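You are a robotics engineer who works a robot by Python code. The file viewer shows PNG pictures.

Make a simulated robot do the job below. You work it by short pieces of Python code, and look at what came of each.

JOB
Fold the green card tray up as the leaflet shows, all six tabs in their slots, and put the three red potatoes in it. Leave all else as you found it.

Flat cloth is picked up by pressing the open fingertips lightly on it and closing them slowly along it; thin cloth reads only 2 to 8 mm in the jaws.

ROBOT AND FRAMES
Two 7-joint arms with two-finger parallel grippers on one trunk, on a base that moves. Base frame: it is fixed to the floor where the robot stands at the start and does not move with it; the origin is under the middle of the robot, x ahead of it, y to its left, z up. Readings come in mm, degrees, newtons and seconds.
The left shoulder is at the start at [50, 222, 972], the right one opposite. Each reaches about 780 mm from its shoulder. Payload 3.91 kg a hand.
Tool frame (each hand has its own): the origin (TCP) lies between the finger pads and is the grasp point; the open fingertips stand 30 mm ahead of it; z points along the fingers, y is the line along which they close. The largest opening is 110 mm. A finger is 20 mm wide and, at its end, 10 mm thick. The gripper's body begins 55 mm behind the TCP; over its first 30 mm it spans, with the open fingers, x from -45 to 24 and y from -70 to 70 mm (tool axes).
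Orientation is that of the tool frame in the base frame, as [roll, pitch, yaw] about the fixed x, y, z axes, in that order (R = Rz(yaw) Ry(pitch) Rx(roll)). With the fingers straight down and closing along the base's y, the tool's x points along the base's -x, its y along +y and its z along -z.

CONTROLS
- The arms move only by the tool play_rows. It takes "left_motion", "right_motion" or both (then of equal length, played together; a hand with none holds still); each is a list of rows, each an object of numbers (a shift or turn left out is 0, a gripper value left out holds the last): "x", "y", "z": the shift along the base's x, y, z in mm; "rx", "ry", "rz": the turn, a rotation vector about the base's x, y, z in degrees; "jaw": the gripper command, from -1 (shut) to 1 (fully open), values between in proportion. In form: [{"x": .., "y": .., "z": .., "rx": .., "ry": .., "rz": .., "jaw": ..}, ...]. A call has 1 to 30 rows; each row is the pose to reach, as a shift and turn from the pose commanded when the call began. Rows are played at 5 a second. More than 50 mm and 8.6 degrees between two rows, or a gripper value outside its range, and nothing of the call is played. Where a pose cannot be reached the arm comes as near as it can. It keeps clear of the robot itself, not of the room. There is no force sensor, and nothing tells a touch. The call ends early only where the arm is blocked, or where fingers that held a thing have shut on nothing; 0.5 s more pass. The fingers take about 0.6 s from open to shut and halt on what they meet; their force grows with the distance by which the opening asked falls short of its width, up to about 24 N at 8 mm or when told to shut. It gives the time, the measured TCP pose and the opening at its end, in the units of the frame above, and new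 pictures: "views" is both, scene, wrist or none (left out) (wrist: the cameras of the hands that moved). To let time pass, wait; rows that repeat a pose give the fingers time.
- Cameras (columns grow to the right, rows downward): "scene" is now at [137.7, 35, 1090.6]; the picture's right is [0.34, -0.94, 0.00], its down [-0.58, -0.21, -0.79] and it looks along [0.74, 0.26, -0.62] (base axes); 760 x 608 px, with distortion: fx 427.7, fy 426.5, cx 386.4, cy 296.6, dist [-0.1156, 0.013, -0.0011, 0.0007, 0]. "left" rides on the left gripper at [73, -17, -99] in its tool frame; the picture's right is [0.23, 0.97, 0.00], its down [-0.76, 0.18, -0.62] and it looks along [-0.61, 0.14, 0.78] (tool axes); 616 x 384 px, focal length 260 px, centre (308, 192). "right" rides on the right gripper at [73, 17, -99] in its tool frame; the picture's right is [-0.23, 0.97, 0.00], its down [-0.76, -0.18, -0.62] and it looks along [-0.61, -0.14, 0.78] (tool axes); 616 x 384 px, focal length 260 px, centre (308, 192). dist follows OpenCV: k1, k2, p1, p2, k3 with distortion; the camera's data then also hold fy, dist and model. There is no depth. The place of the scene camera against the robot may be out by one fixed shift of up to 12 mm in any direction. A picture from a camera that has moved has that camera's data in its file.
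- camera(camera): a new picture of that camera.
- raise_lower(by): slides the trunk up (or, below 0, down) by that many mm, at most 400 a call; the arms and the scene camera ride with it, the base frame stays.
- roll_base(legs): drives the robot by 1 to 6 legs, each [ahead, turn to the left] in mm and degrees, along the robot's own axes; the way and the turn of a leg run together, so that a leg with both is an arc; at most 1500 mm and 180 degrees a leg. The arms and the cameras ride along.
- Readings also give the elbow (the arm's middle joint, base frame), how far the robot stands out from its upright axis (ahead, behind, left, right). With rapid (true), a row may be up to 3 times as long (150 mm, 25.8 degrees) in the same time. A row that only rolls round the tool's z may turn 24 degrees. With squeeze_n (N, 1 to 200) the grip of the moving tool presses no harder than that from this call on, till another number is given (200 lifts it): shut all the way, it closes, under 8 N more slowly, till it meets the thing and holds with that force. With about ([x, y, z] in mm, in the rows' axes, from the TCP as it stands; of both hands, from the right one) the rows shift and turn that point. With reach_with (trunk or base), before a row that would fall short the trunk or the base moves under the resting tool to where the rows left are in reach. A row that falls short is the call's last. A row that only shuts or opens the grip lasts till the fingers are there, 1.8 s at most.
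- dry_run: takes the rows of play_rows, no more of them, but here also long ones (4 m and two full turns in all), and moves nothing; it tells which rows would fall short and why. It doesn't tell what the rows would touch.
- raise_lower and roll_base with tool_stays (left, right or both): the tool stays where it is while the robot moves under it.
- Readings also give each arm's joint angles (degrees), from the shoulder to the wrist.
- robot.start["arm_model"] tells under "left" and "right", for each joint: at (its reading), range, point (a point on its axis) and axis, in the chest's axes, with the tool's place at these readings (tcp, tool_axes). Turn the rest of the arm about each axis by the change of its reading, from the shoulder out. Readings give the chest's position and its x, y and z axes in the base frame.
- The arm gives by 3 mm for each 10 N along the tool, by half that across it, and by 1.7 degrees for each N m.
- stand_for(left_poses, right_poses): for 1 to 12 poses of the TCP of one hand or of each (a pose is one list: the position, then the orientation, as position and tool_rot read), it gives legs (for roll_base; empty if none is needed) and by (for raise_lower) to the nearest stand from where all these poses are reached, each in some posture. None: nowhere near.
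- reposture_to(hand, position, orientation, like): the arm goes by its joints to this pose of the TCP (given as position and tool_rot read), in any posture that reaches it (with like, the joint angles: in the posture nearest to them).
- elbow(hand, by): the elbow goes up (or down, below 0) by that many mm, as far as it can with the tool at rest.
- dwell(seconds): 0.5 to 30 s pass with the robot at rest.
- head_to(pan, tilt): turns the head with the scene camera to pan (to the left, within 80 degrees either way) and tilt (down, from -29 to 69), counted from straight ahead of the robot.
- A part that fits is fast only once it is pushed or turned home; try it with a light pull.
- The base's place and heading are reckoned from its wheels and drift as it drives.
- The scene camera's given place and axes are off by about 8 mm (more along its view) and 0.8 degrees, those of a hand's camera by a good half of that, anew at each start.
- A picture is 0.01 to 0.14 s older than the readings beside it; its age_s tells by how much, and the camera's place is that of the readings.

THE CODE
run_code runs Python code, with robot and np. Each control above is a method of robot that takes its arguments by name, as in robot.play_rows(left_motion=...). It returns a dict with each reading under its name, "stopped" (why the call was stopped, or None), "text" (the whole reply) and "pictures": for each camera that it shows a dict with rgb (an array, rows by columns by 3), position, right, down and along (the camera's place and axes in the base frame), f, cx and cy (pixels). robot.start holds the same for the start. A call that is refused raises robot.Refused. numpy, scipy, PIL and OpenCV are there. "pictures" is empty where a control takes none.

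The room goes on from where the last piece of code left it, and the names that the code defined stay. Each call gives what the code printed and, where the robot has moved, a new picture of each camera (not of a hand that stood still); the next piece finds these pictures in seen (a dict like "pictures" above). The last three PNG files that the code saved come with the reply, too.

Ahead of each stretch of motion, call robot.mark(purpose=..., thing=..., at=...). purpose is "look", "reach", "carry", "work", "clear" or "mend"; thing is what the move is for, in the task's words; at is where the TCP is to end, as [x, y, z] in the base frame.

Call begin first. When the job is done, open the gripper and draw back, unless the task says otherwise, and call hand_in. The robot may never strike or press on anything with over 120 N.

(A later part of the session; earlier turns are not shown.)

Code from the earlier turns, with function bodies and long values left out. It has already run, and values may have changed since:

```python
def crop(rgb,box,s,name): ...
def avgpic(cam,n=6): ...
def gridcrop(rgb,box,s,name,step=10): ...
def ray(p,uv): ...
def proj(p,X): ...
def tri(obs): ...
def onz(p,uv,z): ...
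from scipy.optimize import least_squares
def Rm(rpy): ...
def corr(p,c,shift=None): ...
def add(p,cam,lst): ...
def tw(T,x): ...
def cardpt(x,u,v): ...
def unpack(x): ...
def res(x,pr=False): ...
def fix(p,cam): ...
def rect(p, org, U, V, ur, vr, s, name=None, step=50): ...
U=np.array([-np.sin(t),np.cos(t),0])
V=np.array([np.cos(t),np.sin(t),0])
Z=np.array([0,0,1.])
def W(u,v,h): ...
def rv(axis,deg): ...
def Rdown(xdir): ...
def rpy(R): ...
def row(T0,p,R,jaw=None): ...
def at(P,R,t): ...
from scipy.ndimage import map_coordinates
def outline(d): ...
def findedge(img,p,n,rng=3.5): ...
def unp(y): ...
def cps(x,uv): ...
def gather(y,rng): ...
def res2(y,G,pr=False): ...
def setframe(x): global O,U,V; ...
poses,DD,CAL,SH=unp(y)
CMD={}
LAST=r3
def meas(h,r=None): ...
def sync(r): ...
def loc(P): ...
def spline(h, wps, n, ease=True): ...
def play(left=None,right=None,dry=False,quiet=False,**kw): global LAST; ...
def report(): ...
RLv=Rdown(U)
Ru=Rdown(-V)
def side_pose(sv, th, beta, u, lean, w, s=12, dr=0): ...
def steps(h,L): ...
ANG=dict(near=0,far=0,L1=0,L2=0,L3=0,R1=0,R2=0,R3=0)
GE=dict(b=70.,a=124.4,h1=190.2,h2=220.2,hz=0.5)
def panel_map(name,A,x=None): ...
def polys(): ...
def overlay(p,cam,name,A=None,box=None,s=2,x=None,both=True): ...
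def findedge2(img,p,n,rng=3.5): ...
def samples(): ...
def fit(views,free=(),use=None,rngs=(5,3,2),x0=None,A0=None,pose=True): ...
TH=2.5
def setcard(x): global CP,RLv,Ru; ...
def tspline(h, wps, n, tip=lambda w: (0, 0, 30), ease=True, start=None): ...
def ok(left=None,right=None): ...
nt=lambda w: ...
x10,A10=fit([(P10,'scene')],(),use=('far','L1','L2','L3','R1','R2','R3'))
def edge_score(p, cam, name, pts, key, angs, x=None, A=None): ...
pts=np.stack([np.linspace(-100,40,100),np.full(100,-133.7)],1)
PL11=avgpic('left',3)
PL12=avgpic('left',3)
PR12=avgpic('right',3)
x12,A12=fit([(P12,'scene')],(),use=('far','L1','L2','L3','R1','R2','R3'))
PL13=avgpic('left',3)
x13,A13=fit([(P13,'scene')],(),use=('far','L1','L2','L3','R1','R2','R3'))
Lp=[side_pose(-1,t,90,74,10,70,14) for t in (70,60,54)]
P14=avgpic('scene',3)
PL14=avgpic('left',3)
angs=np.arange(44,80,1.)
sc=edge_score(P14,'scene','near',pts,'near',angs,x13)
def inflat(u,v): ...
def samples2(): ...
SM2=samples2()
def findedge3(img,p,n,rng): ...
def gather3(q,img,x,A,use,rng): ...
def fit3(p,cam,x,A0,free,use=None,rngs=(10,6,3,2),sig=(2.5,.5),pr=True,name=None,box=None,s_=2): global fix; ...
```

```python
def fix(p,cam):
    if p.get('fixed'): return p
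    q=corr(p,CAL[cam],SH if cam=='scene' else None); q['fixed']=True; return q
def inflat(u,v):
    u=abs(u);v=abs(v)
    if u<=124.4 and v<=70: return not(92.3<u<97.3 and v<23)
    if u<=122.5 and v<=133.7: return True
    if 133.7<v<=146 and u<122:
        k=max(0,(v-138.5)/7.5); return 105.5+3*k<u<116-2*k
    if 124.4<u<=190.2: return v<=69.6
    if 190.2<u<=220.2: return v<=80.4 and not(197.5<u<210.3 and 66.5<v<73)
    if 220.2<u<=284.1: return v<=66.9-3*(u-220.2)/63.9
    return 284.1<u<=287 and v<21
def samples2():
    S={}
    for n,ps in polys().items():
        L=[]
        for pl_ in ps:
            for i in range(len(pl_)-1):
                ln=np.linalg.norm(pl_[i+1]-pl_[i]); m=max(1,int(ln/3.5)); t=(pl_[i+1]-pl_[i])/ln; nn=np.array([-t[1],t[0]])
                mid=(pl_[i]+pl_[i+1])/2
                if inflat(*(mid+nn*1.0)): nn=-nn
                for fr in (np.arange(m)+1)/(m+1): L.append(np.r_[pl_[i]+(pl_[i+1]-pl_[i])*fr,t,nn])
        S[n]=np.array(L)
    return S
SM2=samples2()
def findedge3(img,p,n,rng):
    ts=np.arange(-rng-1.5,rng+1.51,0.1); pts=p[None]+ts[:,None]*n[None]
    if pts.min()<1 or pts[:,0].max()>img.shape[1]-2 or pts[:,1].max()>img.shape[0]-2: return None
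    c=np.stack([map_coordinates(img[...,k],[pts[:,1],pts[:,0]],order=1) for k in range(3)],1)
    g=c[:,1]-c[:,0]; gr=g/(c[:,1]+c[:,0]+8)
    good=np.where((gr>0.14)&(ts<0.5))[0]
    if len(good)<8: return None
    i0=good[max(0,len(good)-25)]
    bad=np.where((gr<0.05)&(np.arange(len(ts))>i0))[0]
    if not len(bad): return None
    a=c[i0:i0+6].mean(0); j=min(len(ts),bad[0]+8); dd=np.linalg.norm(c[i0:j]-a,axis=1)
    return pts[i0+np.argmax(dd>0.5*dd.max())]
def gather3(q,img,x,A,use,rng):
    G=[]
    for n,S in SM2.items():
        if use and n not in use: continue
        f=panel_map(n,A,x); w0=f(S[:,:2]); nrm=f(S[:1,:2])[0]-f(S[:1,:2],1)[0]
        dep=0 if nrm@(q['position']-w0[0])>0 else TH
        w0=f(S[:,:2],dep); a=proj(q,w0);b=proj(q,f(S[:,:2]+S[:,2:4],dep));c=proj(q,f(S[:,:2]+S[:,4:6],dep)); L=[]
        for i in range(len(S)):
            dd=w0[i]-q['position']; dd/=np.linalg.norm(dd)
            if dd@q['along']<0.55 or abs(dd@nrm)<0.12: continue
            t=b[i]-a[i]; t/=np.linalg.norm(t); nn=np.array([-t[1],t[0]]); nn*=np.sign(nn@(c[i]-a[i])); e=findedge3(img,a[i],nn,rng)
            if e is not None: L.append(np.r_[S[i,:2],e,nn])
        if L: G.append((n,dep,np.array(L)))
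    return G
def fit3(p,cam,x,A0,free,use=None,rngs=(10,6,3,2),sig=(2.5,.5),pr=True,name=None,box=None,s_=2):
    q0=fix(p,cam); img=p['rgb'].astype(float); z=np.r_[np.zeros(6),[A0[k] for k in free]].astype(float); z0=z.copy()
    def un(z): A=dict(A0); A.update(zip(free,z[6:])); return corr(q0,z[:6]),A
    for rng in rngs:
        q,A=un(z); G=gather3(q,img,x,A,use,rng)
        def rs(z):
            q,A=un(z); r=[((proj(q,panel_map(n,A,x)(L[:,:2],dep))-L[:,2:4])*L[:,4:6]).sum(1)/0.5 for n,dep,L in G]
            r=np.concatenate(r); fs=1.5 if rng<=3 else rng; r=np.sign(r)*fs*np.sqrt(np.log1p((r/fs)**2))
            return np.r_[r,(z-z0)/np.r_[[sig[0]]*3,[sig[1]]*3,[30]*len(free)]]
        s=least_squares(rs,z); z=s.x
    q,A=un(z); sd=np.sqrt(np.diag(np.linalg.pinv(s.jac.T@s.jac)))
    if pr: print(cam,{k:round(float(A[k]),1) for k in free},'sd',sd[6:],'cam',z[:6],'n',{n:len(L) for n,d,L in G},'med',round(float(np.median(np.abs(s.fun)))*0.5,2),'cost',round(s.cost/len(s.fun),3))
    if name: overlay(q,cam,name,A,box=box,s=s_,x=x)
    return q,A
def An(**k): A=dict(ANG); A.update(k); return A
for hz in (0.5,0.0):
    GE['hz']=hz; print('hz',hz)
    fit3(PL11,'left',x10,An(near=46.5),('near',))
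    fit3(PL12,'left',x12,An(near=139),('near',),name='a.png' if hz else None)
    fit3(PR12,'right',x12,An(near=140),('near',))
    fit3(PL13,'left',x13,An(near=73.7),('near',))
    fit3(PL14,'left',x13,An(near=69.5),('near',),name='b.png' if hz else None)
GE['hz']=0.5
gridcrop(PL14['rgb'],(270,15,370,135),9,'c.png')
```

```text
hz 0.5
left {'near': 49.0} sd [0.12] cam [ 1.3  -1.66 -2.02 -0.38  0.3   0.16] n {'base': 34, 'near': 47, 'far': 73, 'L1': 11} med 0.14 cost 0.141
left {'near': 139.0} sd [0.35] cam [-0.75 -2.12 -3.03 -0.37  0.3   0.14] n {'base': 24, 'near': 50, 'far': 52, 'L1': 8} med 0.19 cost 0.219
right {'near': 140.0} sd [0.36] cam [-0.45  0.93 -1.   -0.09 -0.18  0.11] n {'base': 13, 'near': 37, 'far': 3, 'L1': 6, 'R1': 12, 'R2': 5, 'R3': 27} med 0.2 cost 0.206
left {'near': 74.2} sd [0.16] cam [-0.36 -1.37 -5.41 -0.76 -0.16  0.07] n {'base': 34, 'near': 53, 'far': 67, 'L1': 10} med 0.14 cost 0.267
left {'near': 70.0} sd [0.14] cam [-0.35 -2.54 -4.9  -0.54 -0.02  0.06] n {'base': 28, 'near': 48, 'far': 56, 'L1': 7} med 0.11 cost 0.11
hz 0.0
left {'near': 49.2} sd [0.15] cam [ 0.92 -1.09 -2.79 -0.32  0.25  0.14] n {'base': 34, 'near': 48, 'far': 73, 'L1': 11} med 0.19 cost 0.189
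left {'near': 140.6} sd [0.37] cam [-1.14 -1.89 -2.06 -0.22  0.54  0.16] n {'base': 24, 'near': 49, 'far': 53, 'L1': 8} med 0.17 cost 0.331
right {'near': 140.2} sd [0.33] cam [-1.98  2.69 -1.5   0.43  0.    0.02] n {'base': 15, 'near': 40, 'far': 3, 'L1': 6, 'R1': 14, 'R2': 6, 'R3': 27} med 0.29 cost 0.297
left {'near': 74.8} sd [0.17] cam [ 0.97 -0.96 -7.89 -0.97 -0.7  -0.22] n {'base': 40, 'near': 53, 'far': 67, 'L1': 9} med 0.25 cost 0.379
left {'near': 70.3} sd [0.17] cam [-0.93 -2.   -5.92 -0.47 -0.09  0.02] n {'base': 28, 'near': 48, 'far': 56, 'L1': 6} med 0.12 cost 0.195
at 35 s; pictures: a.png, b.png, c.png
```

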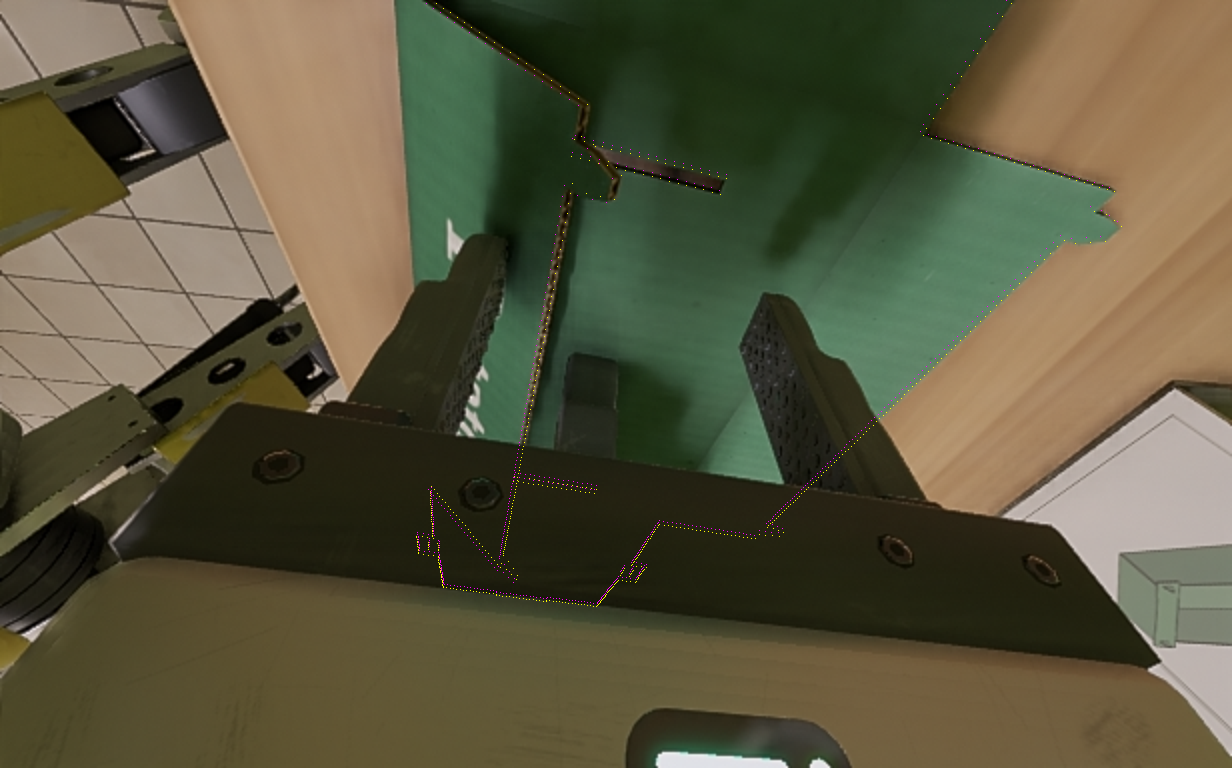

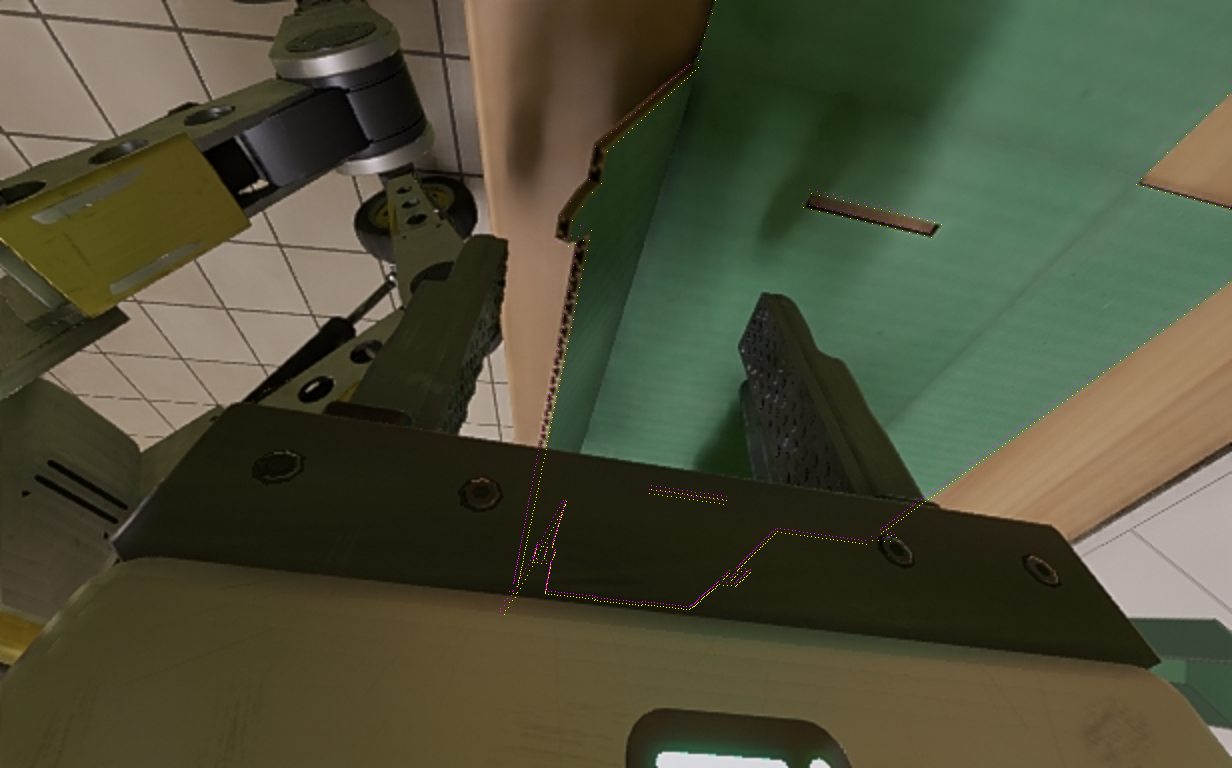

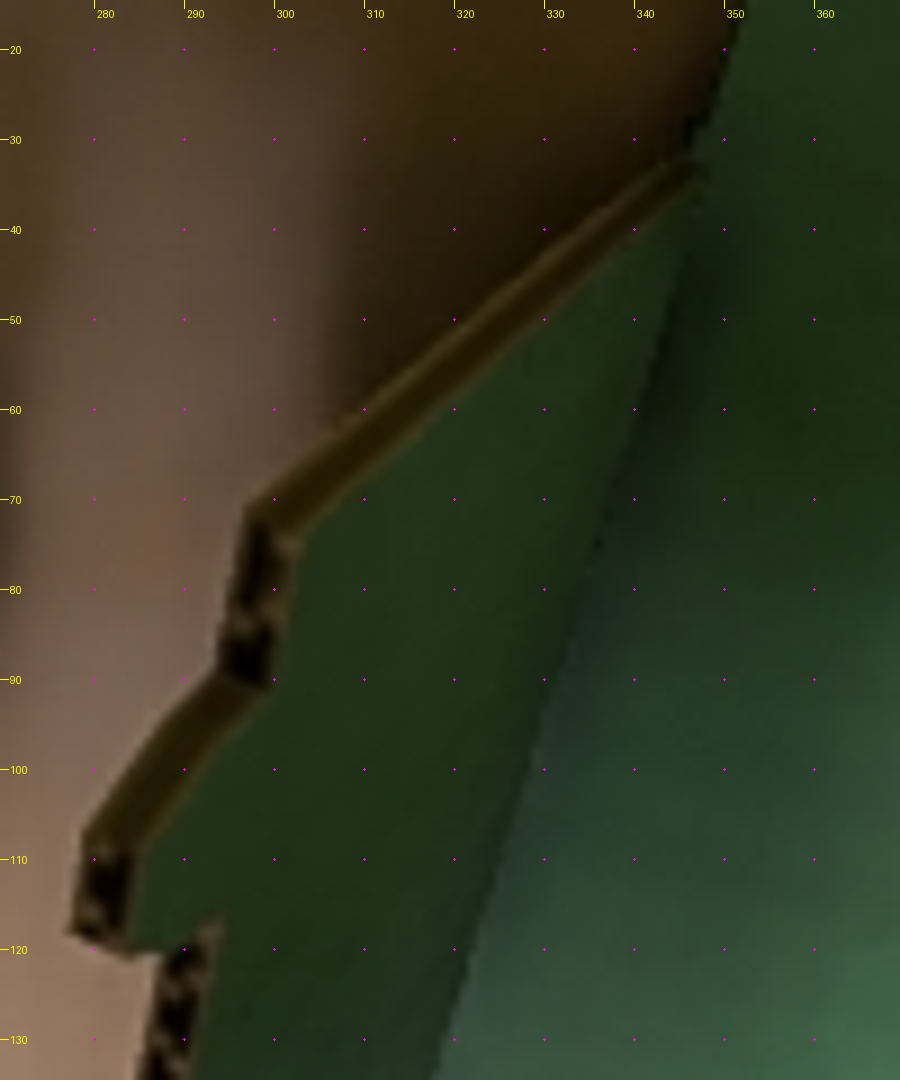

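```python
setcard(x13); TH=2.7
Rc=CMD['right'][1]
Rp=tspline('right',[(0.25,W(-42,2,4),Rc,90),(0.62,W(-42,24,4),Ru,90),(1,W(-42,24,-9),Ru,90)],9)
robot.mark(purpose="reach",thing="floor of the green card tray: hold it down clear of the side's swing",at=[float(v) for v in Rp[-1][0]])
r=play(right=Rp,quiet=True)
Lp=[side_pose(-1,t,90,74,10,70,12) for t in (62,76,93,110,126,140,151,158,162,163)]
robot.mark(purpose="work",thing="bend the near long side past upright so that it stays up",at=[float(v) for v in Lp[-1][0]])
r=play(Lp)
P15=avgpic('scene',3); PL15=avgpic('left',3); PR15=avgpic('right',3)
FLAT=('far','L1','L2','L3','R1','R2','R3')
x15,_=fit([(P15,'scene')],(),use=FLAT)
fit3(PL15,'left',x15,An(near=159),('near',),name='a.png');fit3(PR15,'right',x15,An(near=159),('near',),name='b.png');
```

```text
left tcp(u,v,h) [77.63 12.71 46.97] err [-1.58 -1.34  2.37] rot [0.3  0.2  0.05] w 70.5 q [79.9, 36.1, -98.9, 86.7, 91.6, -69.9, -59.5] elb [529.6, 381.2, 1073.3]
right tcp(u,v,h) [-40.75  25.24  29.17] err [1.25 1.24 8.17] rot [-0.2  0.   0.1] w 89.1 q [74.6, 6.4, -95.7, 76.2, -103.4, 79.4, -89.3] elb [567.7, -235.3, 1039.1]
t 39.3 chest [228.7, 0.2, 1120.7]
pose [663.71  75.14 -18.99 763.13] d(u,v,yaw) [-0.19  0.07] 0.02 {} sd [0.07 0.07 0.02] n {'far': 33, 'L1': 14, 'L2': 10, 'L3': 48, 'R1': 26, 'R2': 20, 'R3': 49} med 0.14
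left {'near': 161.2} sd [0.33] cam [-1.8  -1.2  -3.39 -0.28  0.4   0.13] n {'base': 15, 'near': 24, 'far': 48, 'L1': 8} med 0.17 cost 0.234
right {'near': 162.5} sd [29.92] cam [ 0.28  1.57 -1.48  0.07 -0.01  0.05] n {'base': 29, 'near': 2, 'far': 15, 'L1': 2, 'R1': 5, 'R2': 18, 'R3': 21} med 0.18 cost 0.231
at 39 s; pictures: scene, right, left, a.png, b.png
```

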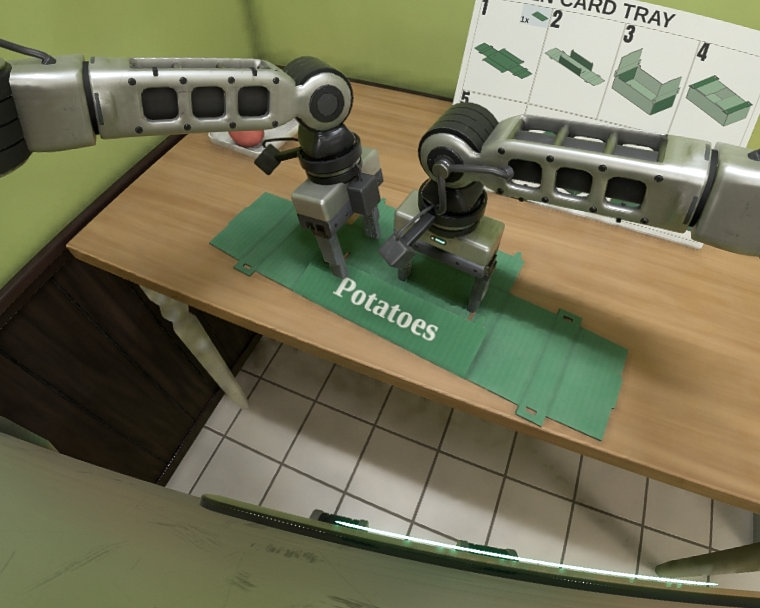

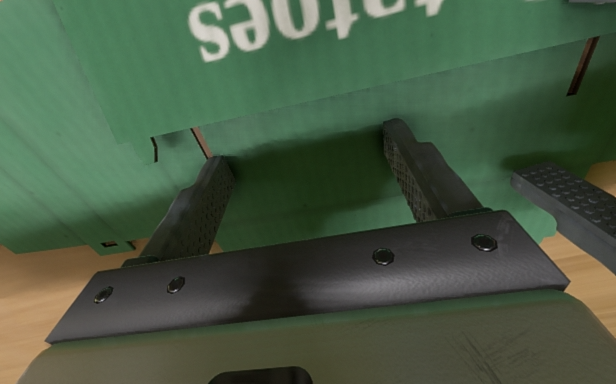

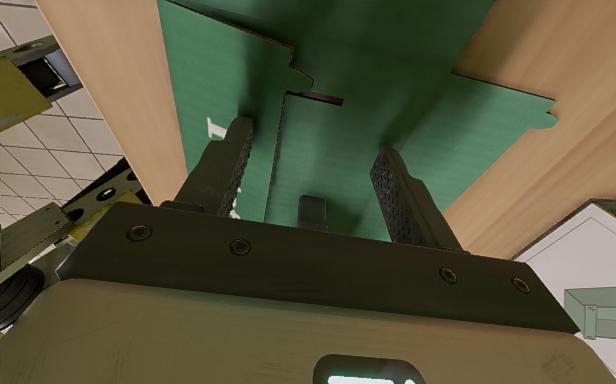

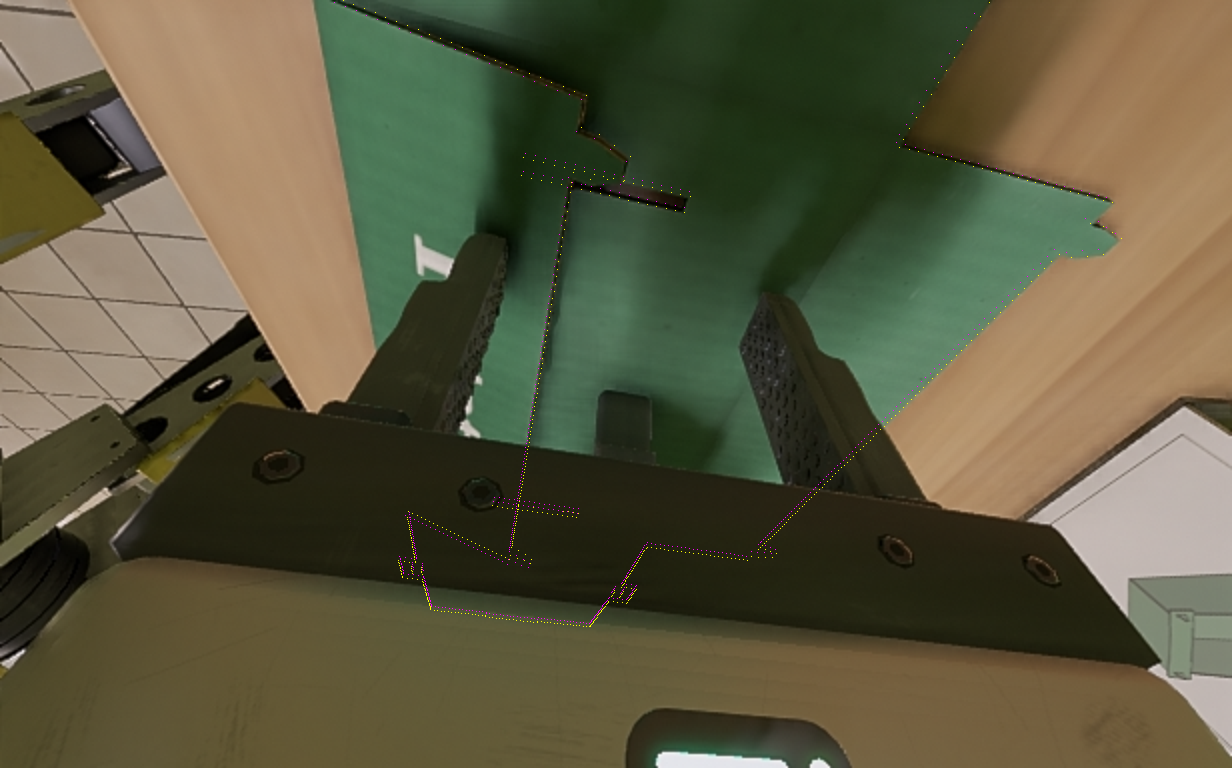

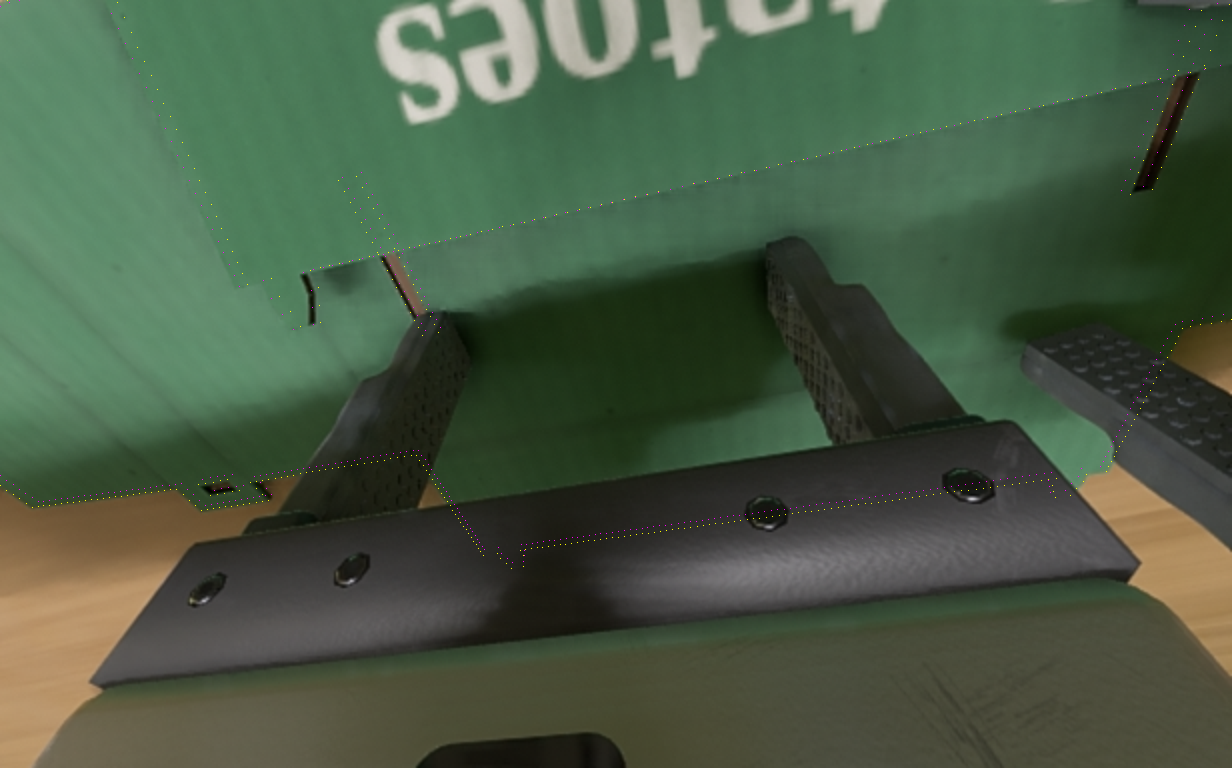

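```python
Lp=[side_pose(-1,t,90,74,10,70,12) for t in (168,174,176.5)]
r=play(Lp)
PL16=avgpic('left',3); PR16=avgpic('right',3)
q,A16=fit3(PL16,'left',x15,An(near=173),('near',),name='a.png');fit3(PR16,'right',x15,An(near=A16['near']),(),name='b.png');
```

```text
left tcp(u,v,h) [78.01 15.96 36.67] err [-1.2  -0.56  3.97] rot [0.3  0.2  0.05] w 70.5 q [78.9, 35.3, -99.0, 85.1, 91.2, -69.2, -60.2] elb [530.7, 377.6, 1067.2]
right tcp(u,v,h) [-40.75  25.24  29.17] err [1.25 1.24 8.17] rot [-0.2  0.   0.1] w 89.1 q [74.6, 6.4, -95.7, 76.1, -103.4, 79.4, -89.3] elb [567.7, -235.3, 1039.1]
t 40.0 chest [229.2, 0.3, 1121.5]
left {'near': 171.5} sd [0.35] cam [-0.69 -1.23 -3.04 -0.38  0.43  0.27] n {'base': 18, 'near': 11, 'far': 48, 'L1': 8} med 0.11 cost 0.196
right {} sd [] cam [ 0.42  1.89 -1.42  0.14 -0.05  0.04] n {'base': 29, 'near': 2, 'far': 13, 'L1': 2, 'R1': 5, 'R2': 18, 'R3': 21} med 0.2 cost 0.185
at 40 s; pictures: scene, left, a.png, b.png
```

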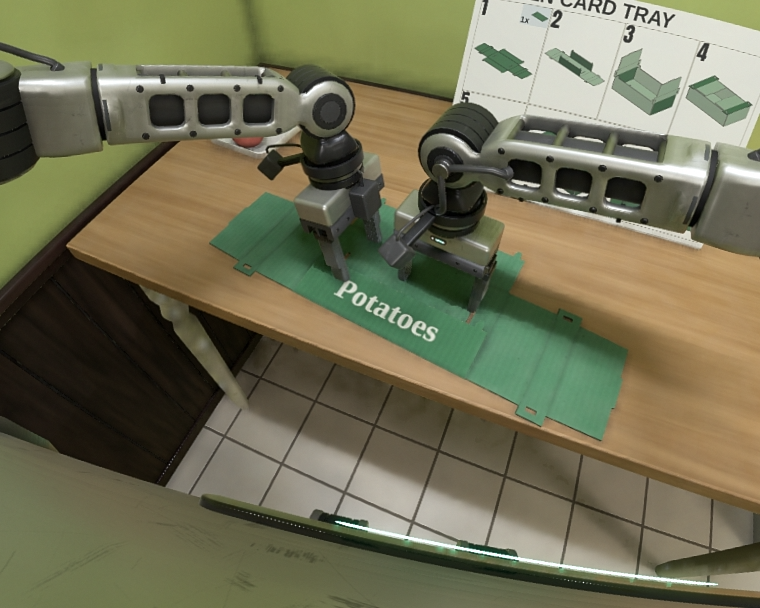

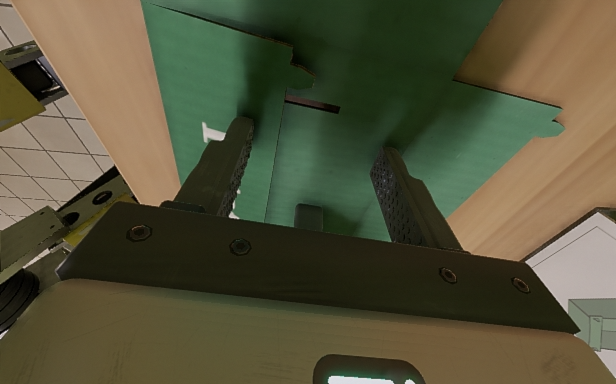

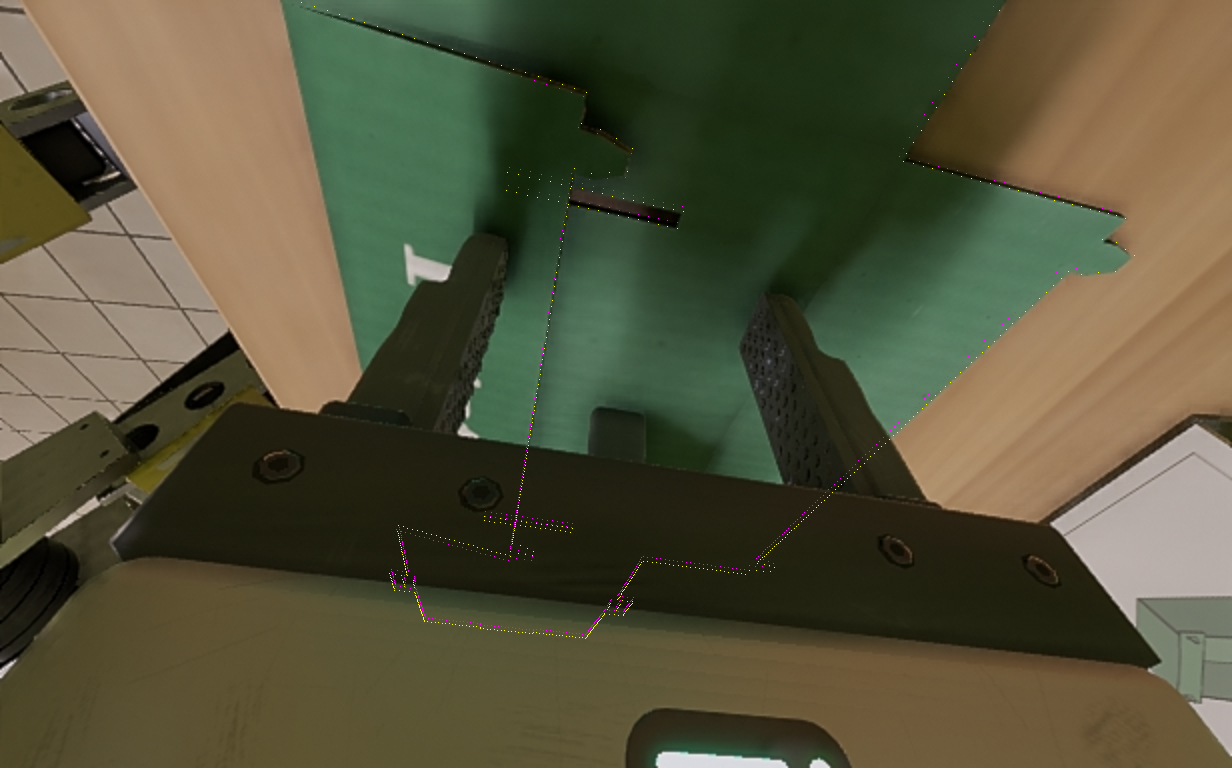

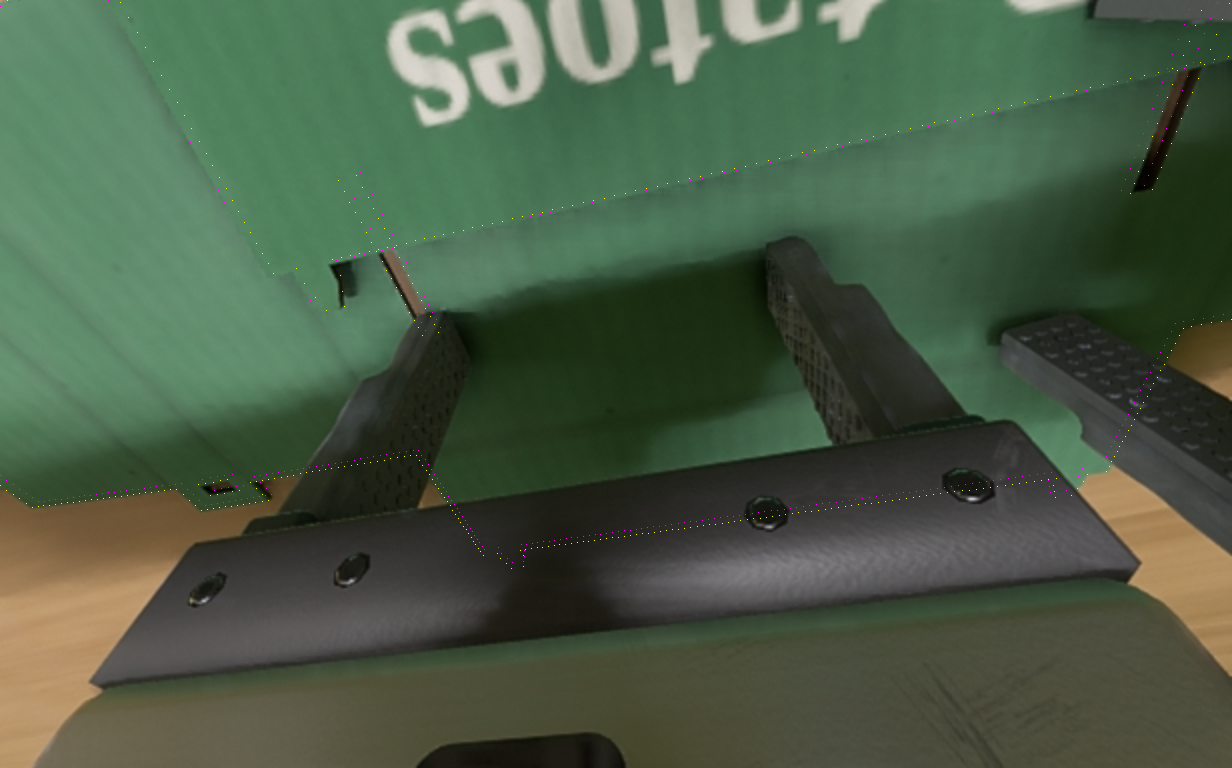

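```python
p,R=CMD['left']
r=play([(p-Z*2.5,R,70),(p-Z*4,R,70)])
PL17=avgpic('left',3); PR17=avgpic('right',3)
q,A17=fit3(PL17,'left',x15,An(near=174),('near',),name='a.png');fit3(PR17,'right',x15,An(near=A17['near']),(),name='b.png',box=(100,80,260,200),s_=6);
```

```text
left tcp(u,v,h) [77.98 16.18 36.47] err [-1.23 -0.34  7.77] rot [0.49 0.1  0.12] w 70.6 q [78.8, 35.1, -99.0, 84.8, 91.2, -69.4, -60.3] elb [532.1, 377.3, 1070.7]
right tcp(u,v,h) [-40.75  25.24  29.17] err [1.25 1.24 8.17] rot [-0.2  0.   0.1] w 89.1 q [74.6, 6.4, -95.7, 76.1, -103.5, 79.4, -89.3] elb [567.7, -235.3, 1039.1]
t 40.5 chest [228.9, 0.3, 1121.5]
left {'near': 192.2} sd [0.58] cam [-0.23 -1.45 -3.44 -0.49  0.24  0.23] n {'base': 17, 'near': 3, 'far': 46, 'L1': 8} med 0.11 cost 0.153
right {} sd [] cam [ 0.45  1.92 -1.33  0.16 -0.07  0.06] n {'base': 29, 'far': 13, 'L1': 2, 'R1': 5, 'R2': 18, 'R3': 21} med 0.18 cost 0.175
at 41 s; pictures: scene, a.png, b.png
```

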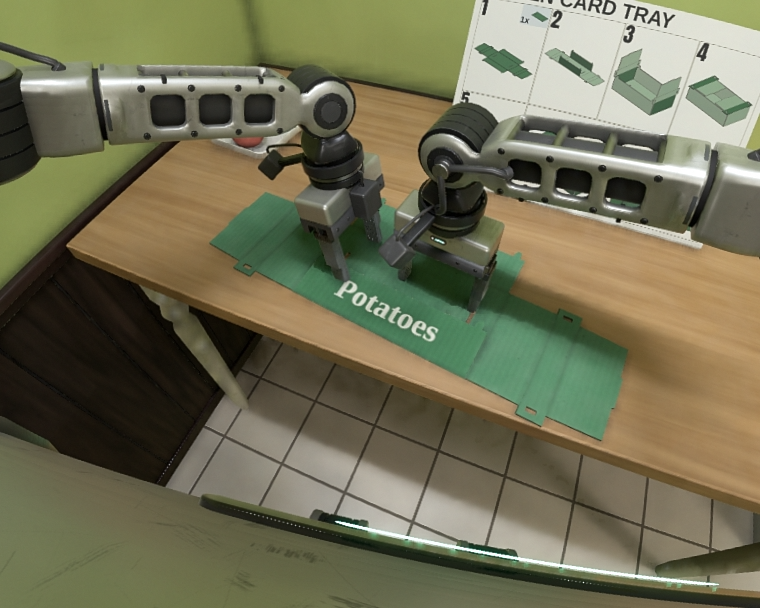

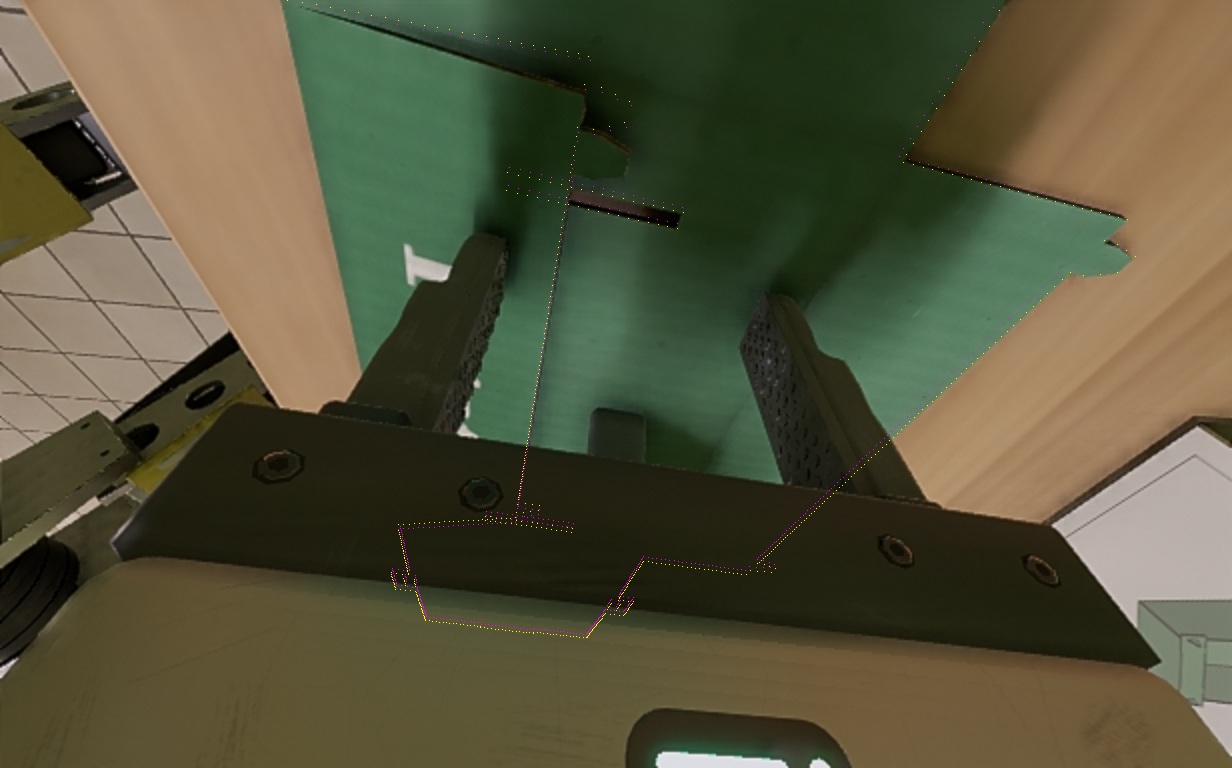

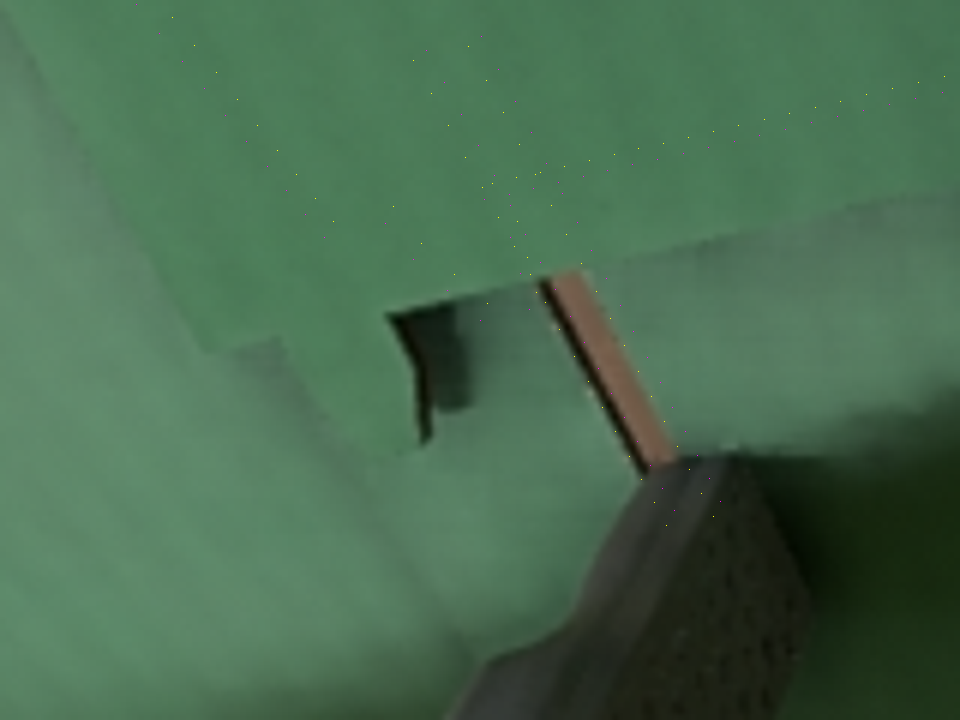

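```python
Lp=[side_pose(-1,t,90,74,10,70,12) for t in (172,160,143,124,105,89,78,74)]
robot.mark(purpose="work",thing="near long side: let it spring back upright",at=[float(v) for v in Lp[-1][0]])
r=play(Lp)
P18=avgpic('scene',3); PL18=avgpic('left',3)
angs=np.arange(70,100,1.)
sc=edge_score(P18,'scene','near',pts,'near',angs,x15); print(dict(zip(angs.tolist(),sc.round(2).tolist())))
q,A18=fit3(PL18,'left',x15,An(near=86),('near',),name='a.png')
```

```text
left tcp(u,v,h) [ 77.36 -55.    78.77] err [-1.85 -1.14  1.71] rot [-0.1   0.    0.12] w 69.6 q [83.1, 48.3, -99.2, 107.4, 89.1, -71.2, -50.8] elb [490.2, 436.0, 1091.6]
right tcp(u,v,h) [-40.65  25.21  29.17] err [1.35 1.21 8.17] rot [-0.1  0.   0.1] w 89.1 q [74.6, 6.4, -95.7, 76.2, -103.4, 79.5, -89.2] elb [567.7, -235.3, 1039.1]
t 42.7 chest [230.2, 0.8, 1120.4]
{70.0: -0.12, 71.0: -0.09, 72.0: -0.08, 73.0: -0.08, 74.0: -0.08, 75.0: -0.08, 76.0: -0.08, 77.0: -0.09, 78.0: -0.13, 79.0: -0.18, 80.0: -0.22, 81.0: -0.23, 82.0: -0.24, 83.0: -0.24, 84.0: -0.24, 85.0: -0.24, 86.0: -0.23, 87.0: -0.2, 88.0: -0.13, 89.0: -0.03, 90.0: 0.01, 91.0: -0.01, 92.0: -0.06, 93.0: -0.13, 94.0: -0.18, 95.0: -0.2, 96.0: -0.21, 97.0: -0.21, 98.0: -0.21, 99.0: -0.21}
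left {'near': 86.0} sd [30.] cam [ 2.82 -3.21 -9.66 -1.2  -1.1  -0.25] n {'base': 41, 'far': 66, 'L1': 8} med 0.22 cost 0.292
at 43 s; pictures: scene, left, a.png
```

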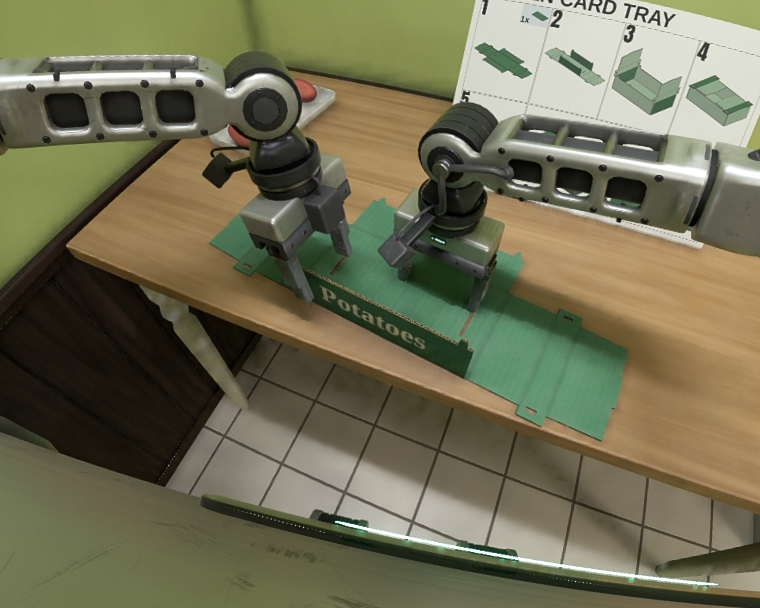

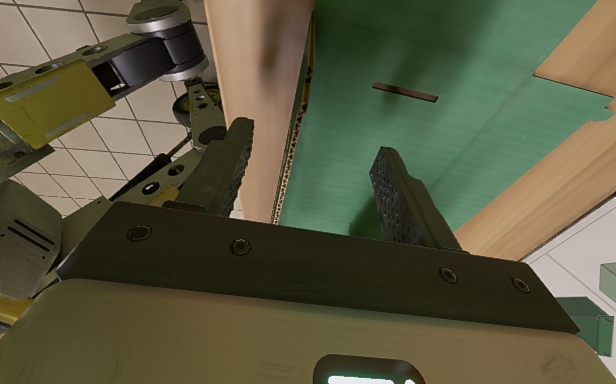

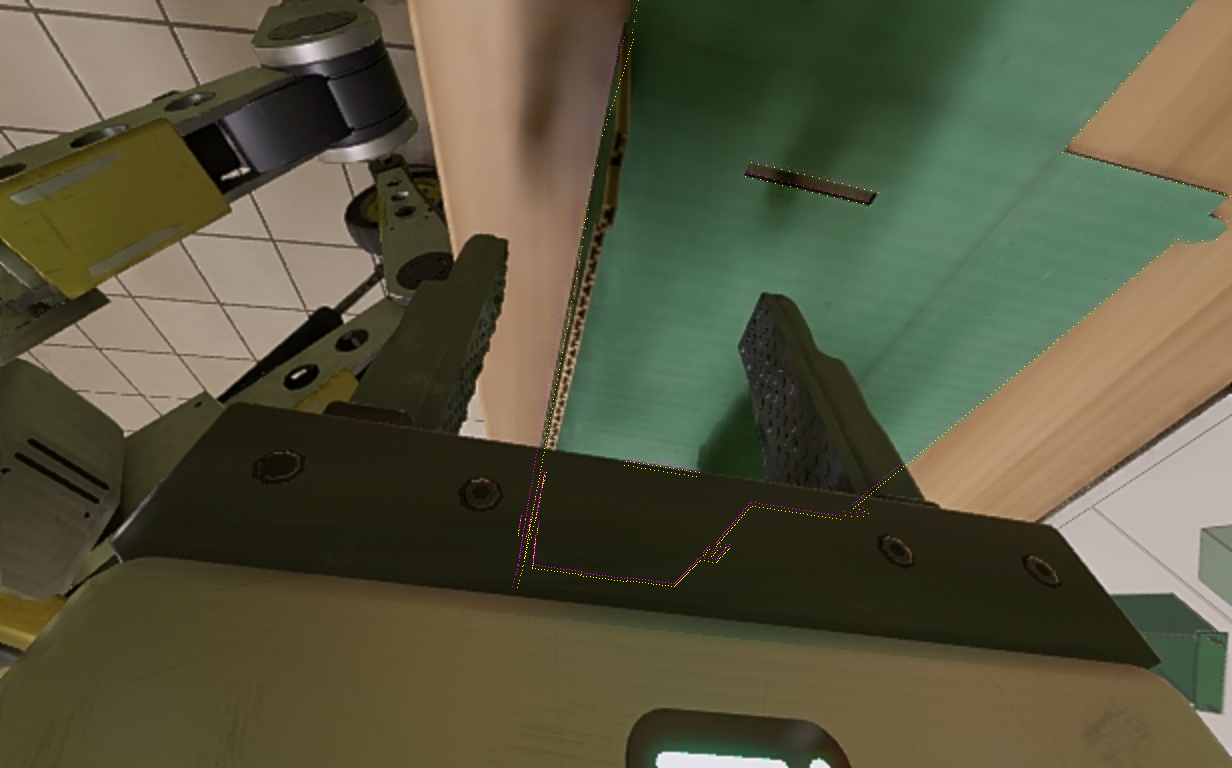

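```python
setcard(x15); ANG['near']=90.2
# the left hand reads about (-1.2,-1.7,+0.5) from what I took as its command: take that into the bookkeeping
CMD['left']=(CMD['left'][0]-1.2*U-1.7*V+0.5*Z,CMD['left'][1])
ft=lambda w:(0,w/2,30)
Rf=rv(U,3.5)@RLv
t0=loc(tw(CMD['left'],ft(70)))
Lp=tspline('left',[(0.2,W(75,t0[1]+3,78),CMD['left'][1],70),(0.42,W(79,50,80),rv(V,-5)@RLv,70),(0.72,W(82,138,26),Rf,70),(0.88,W(82,141,2),Rf,70),(1,W(82,141,-TH-1.2),Rf,70)],20,ft)
Rp=tspline('right',[(0.15,W(-42,24,5),Ru,90),(0.42,W(-46,-25,5),Ru,84),(0.65,W(-46,-25,-9),Ru,84),(1,W(-46,-25,-9),Ru,84)],20)
for a in Lp[:11]: print(loc(tw(a,(0,-40,30))))
if ok(Lp,Rp):
    robot.mark(purpose="reach",thing="far long side of the green card tray",at=[float(v) for v in Lp[-1][0]])
    r=play(Lp,Rp)
    P19=avgpic('scene',3); PL19=avgpic('left',3)
    x19,_=fit([(P19,'scene')],(),use=FLAT)
    q19,_=fit3(PL19,'left',x19,ANG,(),name='a.png')
    print(loc(tw(meas('left'),ft(LAST['left_width']))))
    sc=edge_score(P19,'scene','near',pts,'near',angs,x19); print(dict(zip(angs.tolist()[14:25],sc.round(2).tolist()[14:25])))
```

```text
[ 73.21 -95.4   52.53]
[ 73.7  -94.81  62.57]
[ 74.35 -93.87  72.83]
[ 75.02 -92.61  78.  ]
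[ 75.81 -85.51  78.71]
[ 76.8  -70.01  79.16]
[ 77.82 -50.53  79.5 ]
[ 78.72 -31.5   79.84]
[ 79.4  -15.32  79.27]
[80.09  2.87 74.24]
[80.76 21.8  65.74]
left tcp(u,v,h) [ 84.15 109.15  28.97] err [2.15 1.25 0.79] rot [-0.2   0.1  -0.11] w 69.5 q [79.3, 11.5, -100.6, 47.3, 91.9, -76.6, -72.7] elb [571.9, 262.8, 1065.5]
right tcp(u,v,h) [-47.33 -24.02  30.67] err [-1.33  0.98  9.67] rot [-0.1   0.    0.09] w 82.9 q [74.0, 7.0, -97.1, 86.3, -105.6, 80.3, -79.3] elb [566.3, -237.9, 1035.0]
t 47.5 chest [230.1, 0.7, 1120.6]
pose [663.67  75.37 -18.98 763.13] d(u,v,yaw) [ 0.2  -0.12] 0.01 {} sd [0.06 0.07 0.02] n {'far': 44, 'L1': 26, 'L2': 19, 'L3': 49, 'R1': 26, 'R2': 20, 'R3': 49} med 0.18
left {} sd [] cam [-1.36 -1.14 -2.88 -0.4   0.51  0.2 ] n {'base': 28, 'far': 51, 'L1': 5} med 0.19 cost 0.135
[ 84.15 142.11  -2.98]
{84.0: -0.23, 85.0: -0.22, 86.0: -0.21, 87.0: -0.18, 88.0: -0.12, 89.0: -0.03, 90.0: 0.01, 91.0: 0.02, 92.0: 0.0, 93.0: -0.06, 94.0: -0.12}
at 48 s; pictures: scene, right, left, a.png
```

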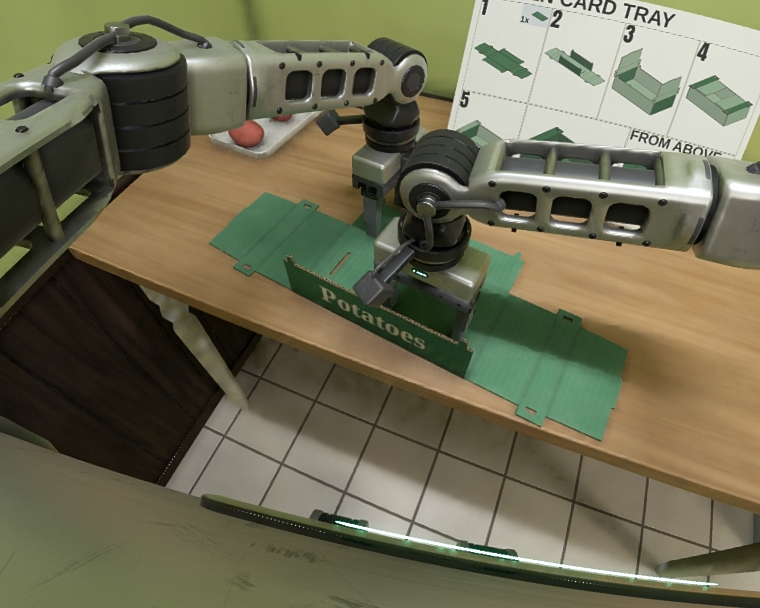

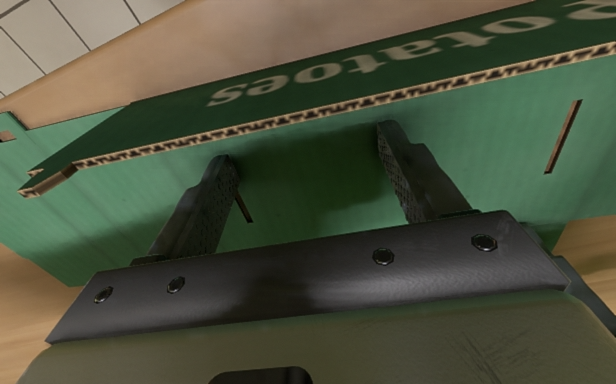

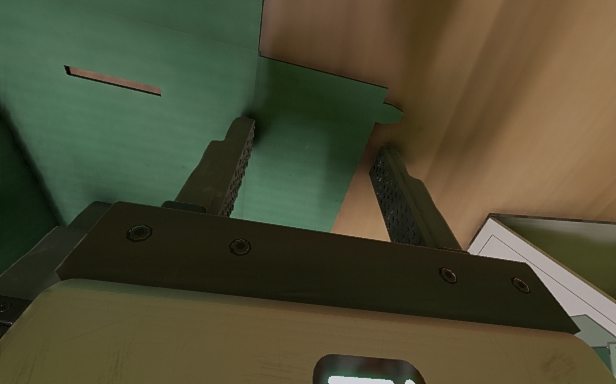

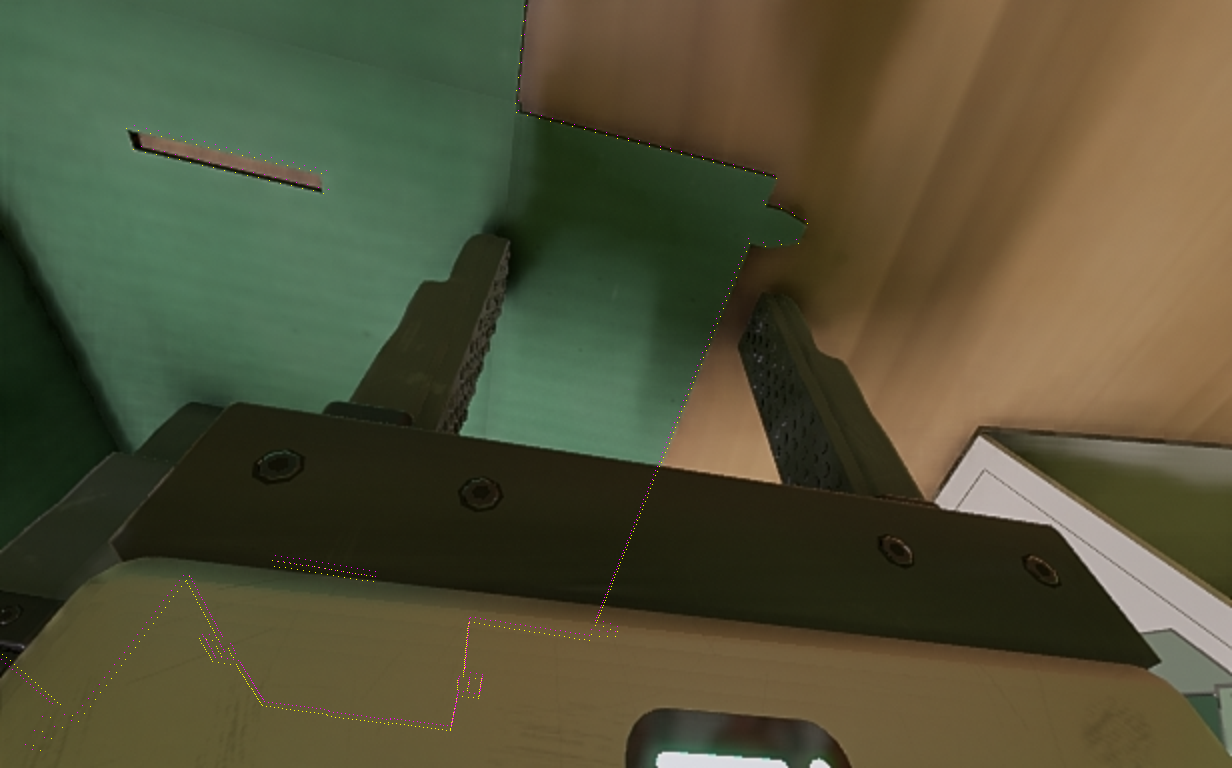

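```python
def tip_by_cam(p,cam,q,t,r=None):
    q0=fix(p,cam); P=tw(meas(cam,r),t)-q0['position']
    c=np.array([P@q0['right'],P@q0['down'],P@q0['along']])
    return loc(q['position']+c[0]*q['right']+c[1]*q['down']+c[2]*q['along'])
setcard(x19)
for t in ((9.5,35,30),(-9.5,35,30),(9.5,-35,30)): print(tip_by_cam(PL19,'left',q19,t),proj(fix(PL19,'left'),tw(meas('left'),t)))
im=np.clip((PL19['rgb']/255.)**0.5*330,0,255).astype(np.uint8)
gridcrop(im,(220,90,430,210),6.5,'a.png')
```

```text
[ 95.28 142.26  -0.56] [[382.01 141.13]]
[ 76.28 142.28  -0.5 ] [[369.64 168.99]]
[95.22 72.34  2.74] [[255.96 114.68]]
at 48 s; pictures: a.png
```

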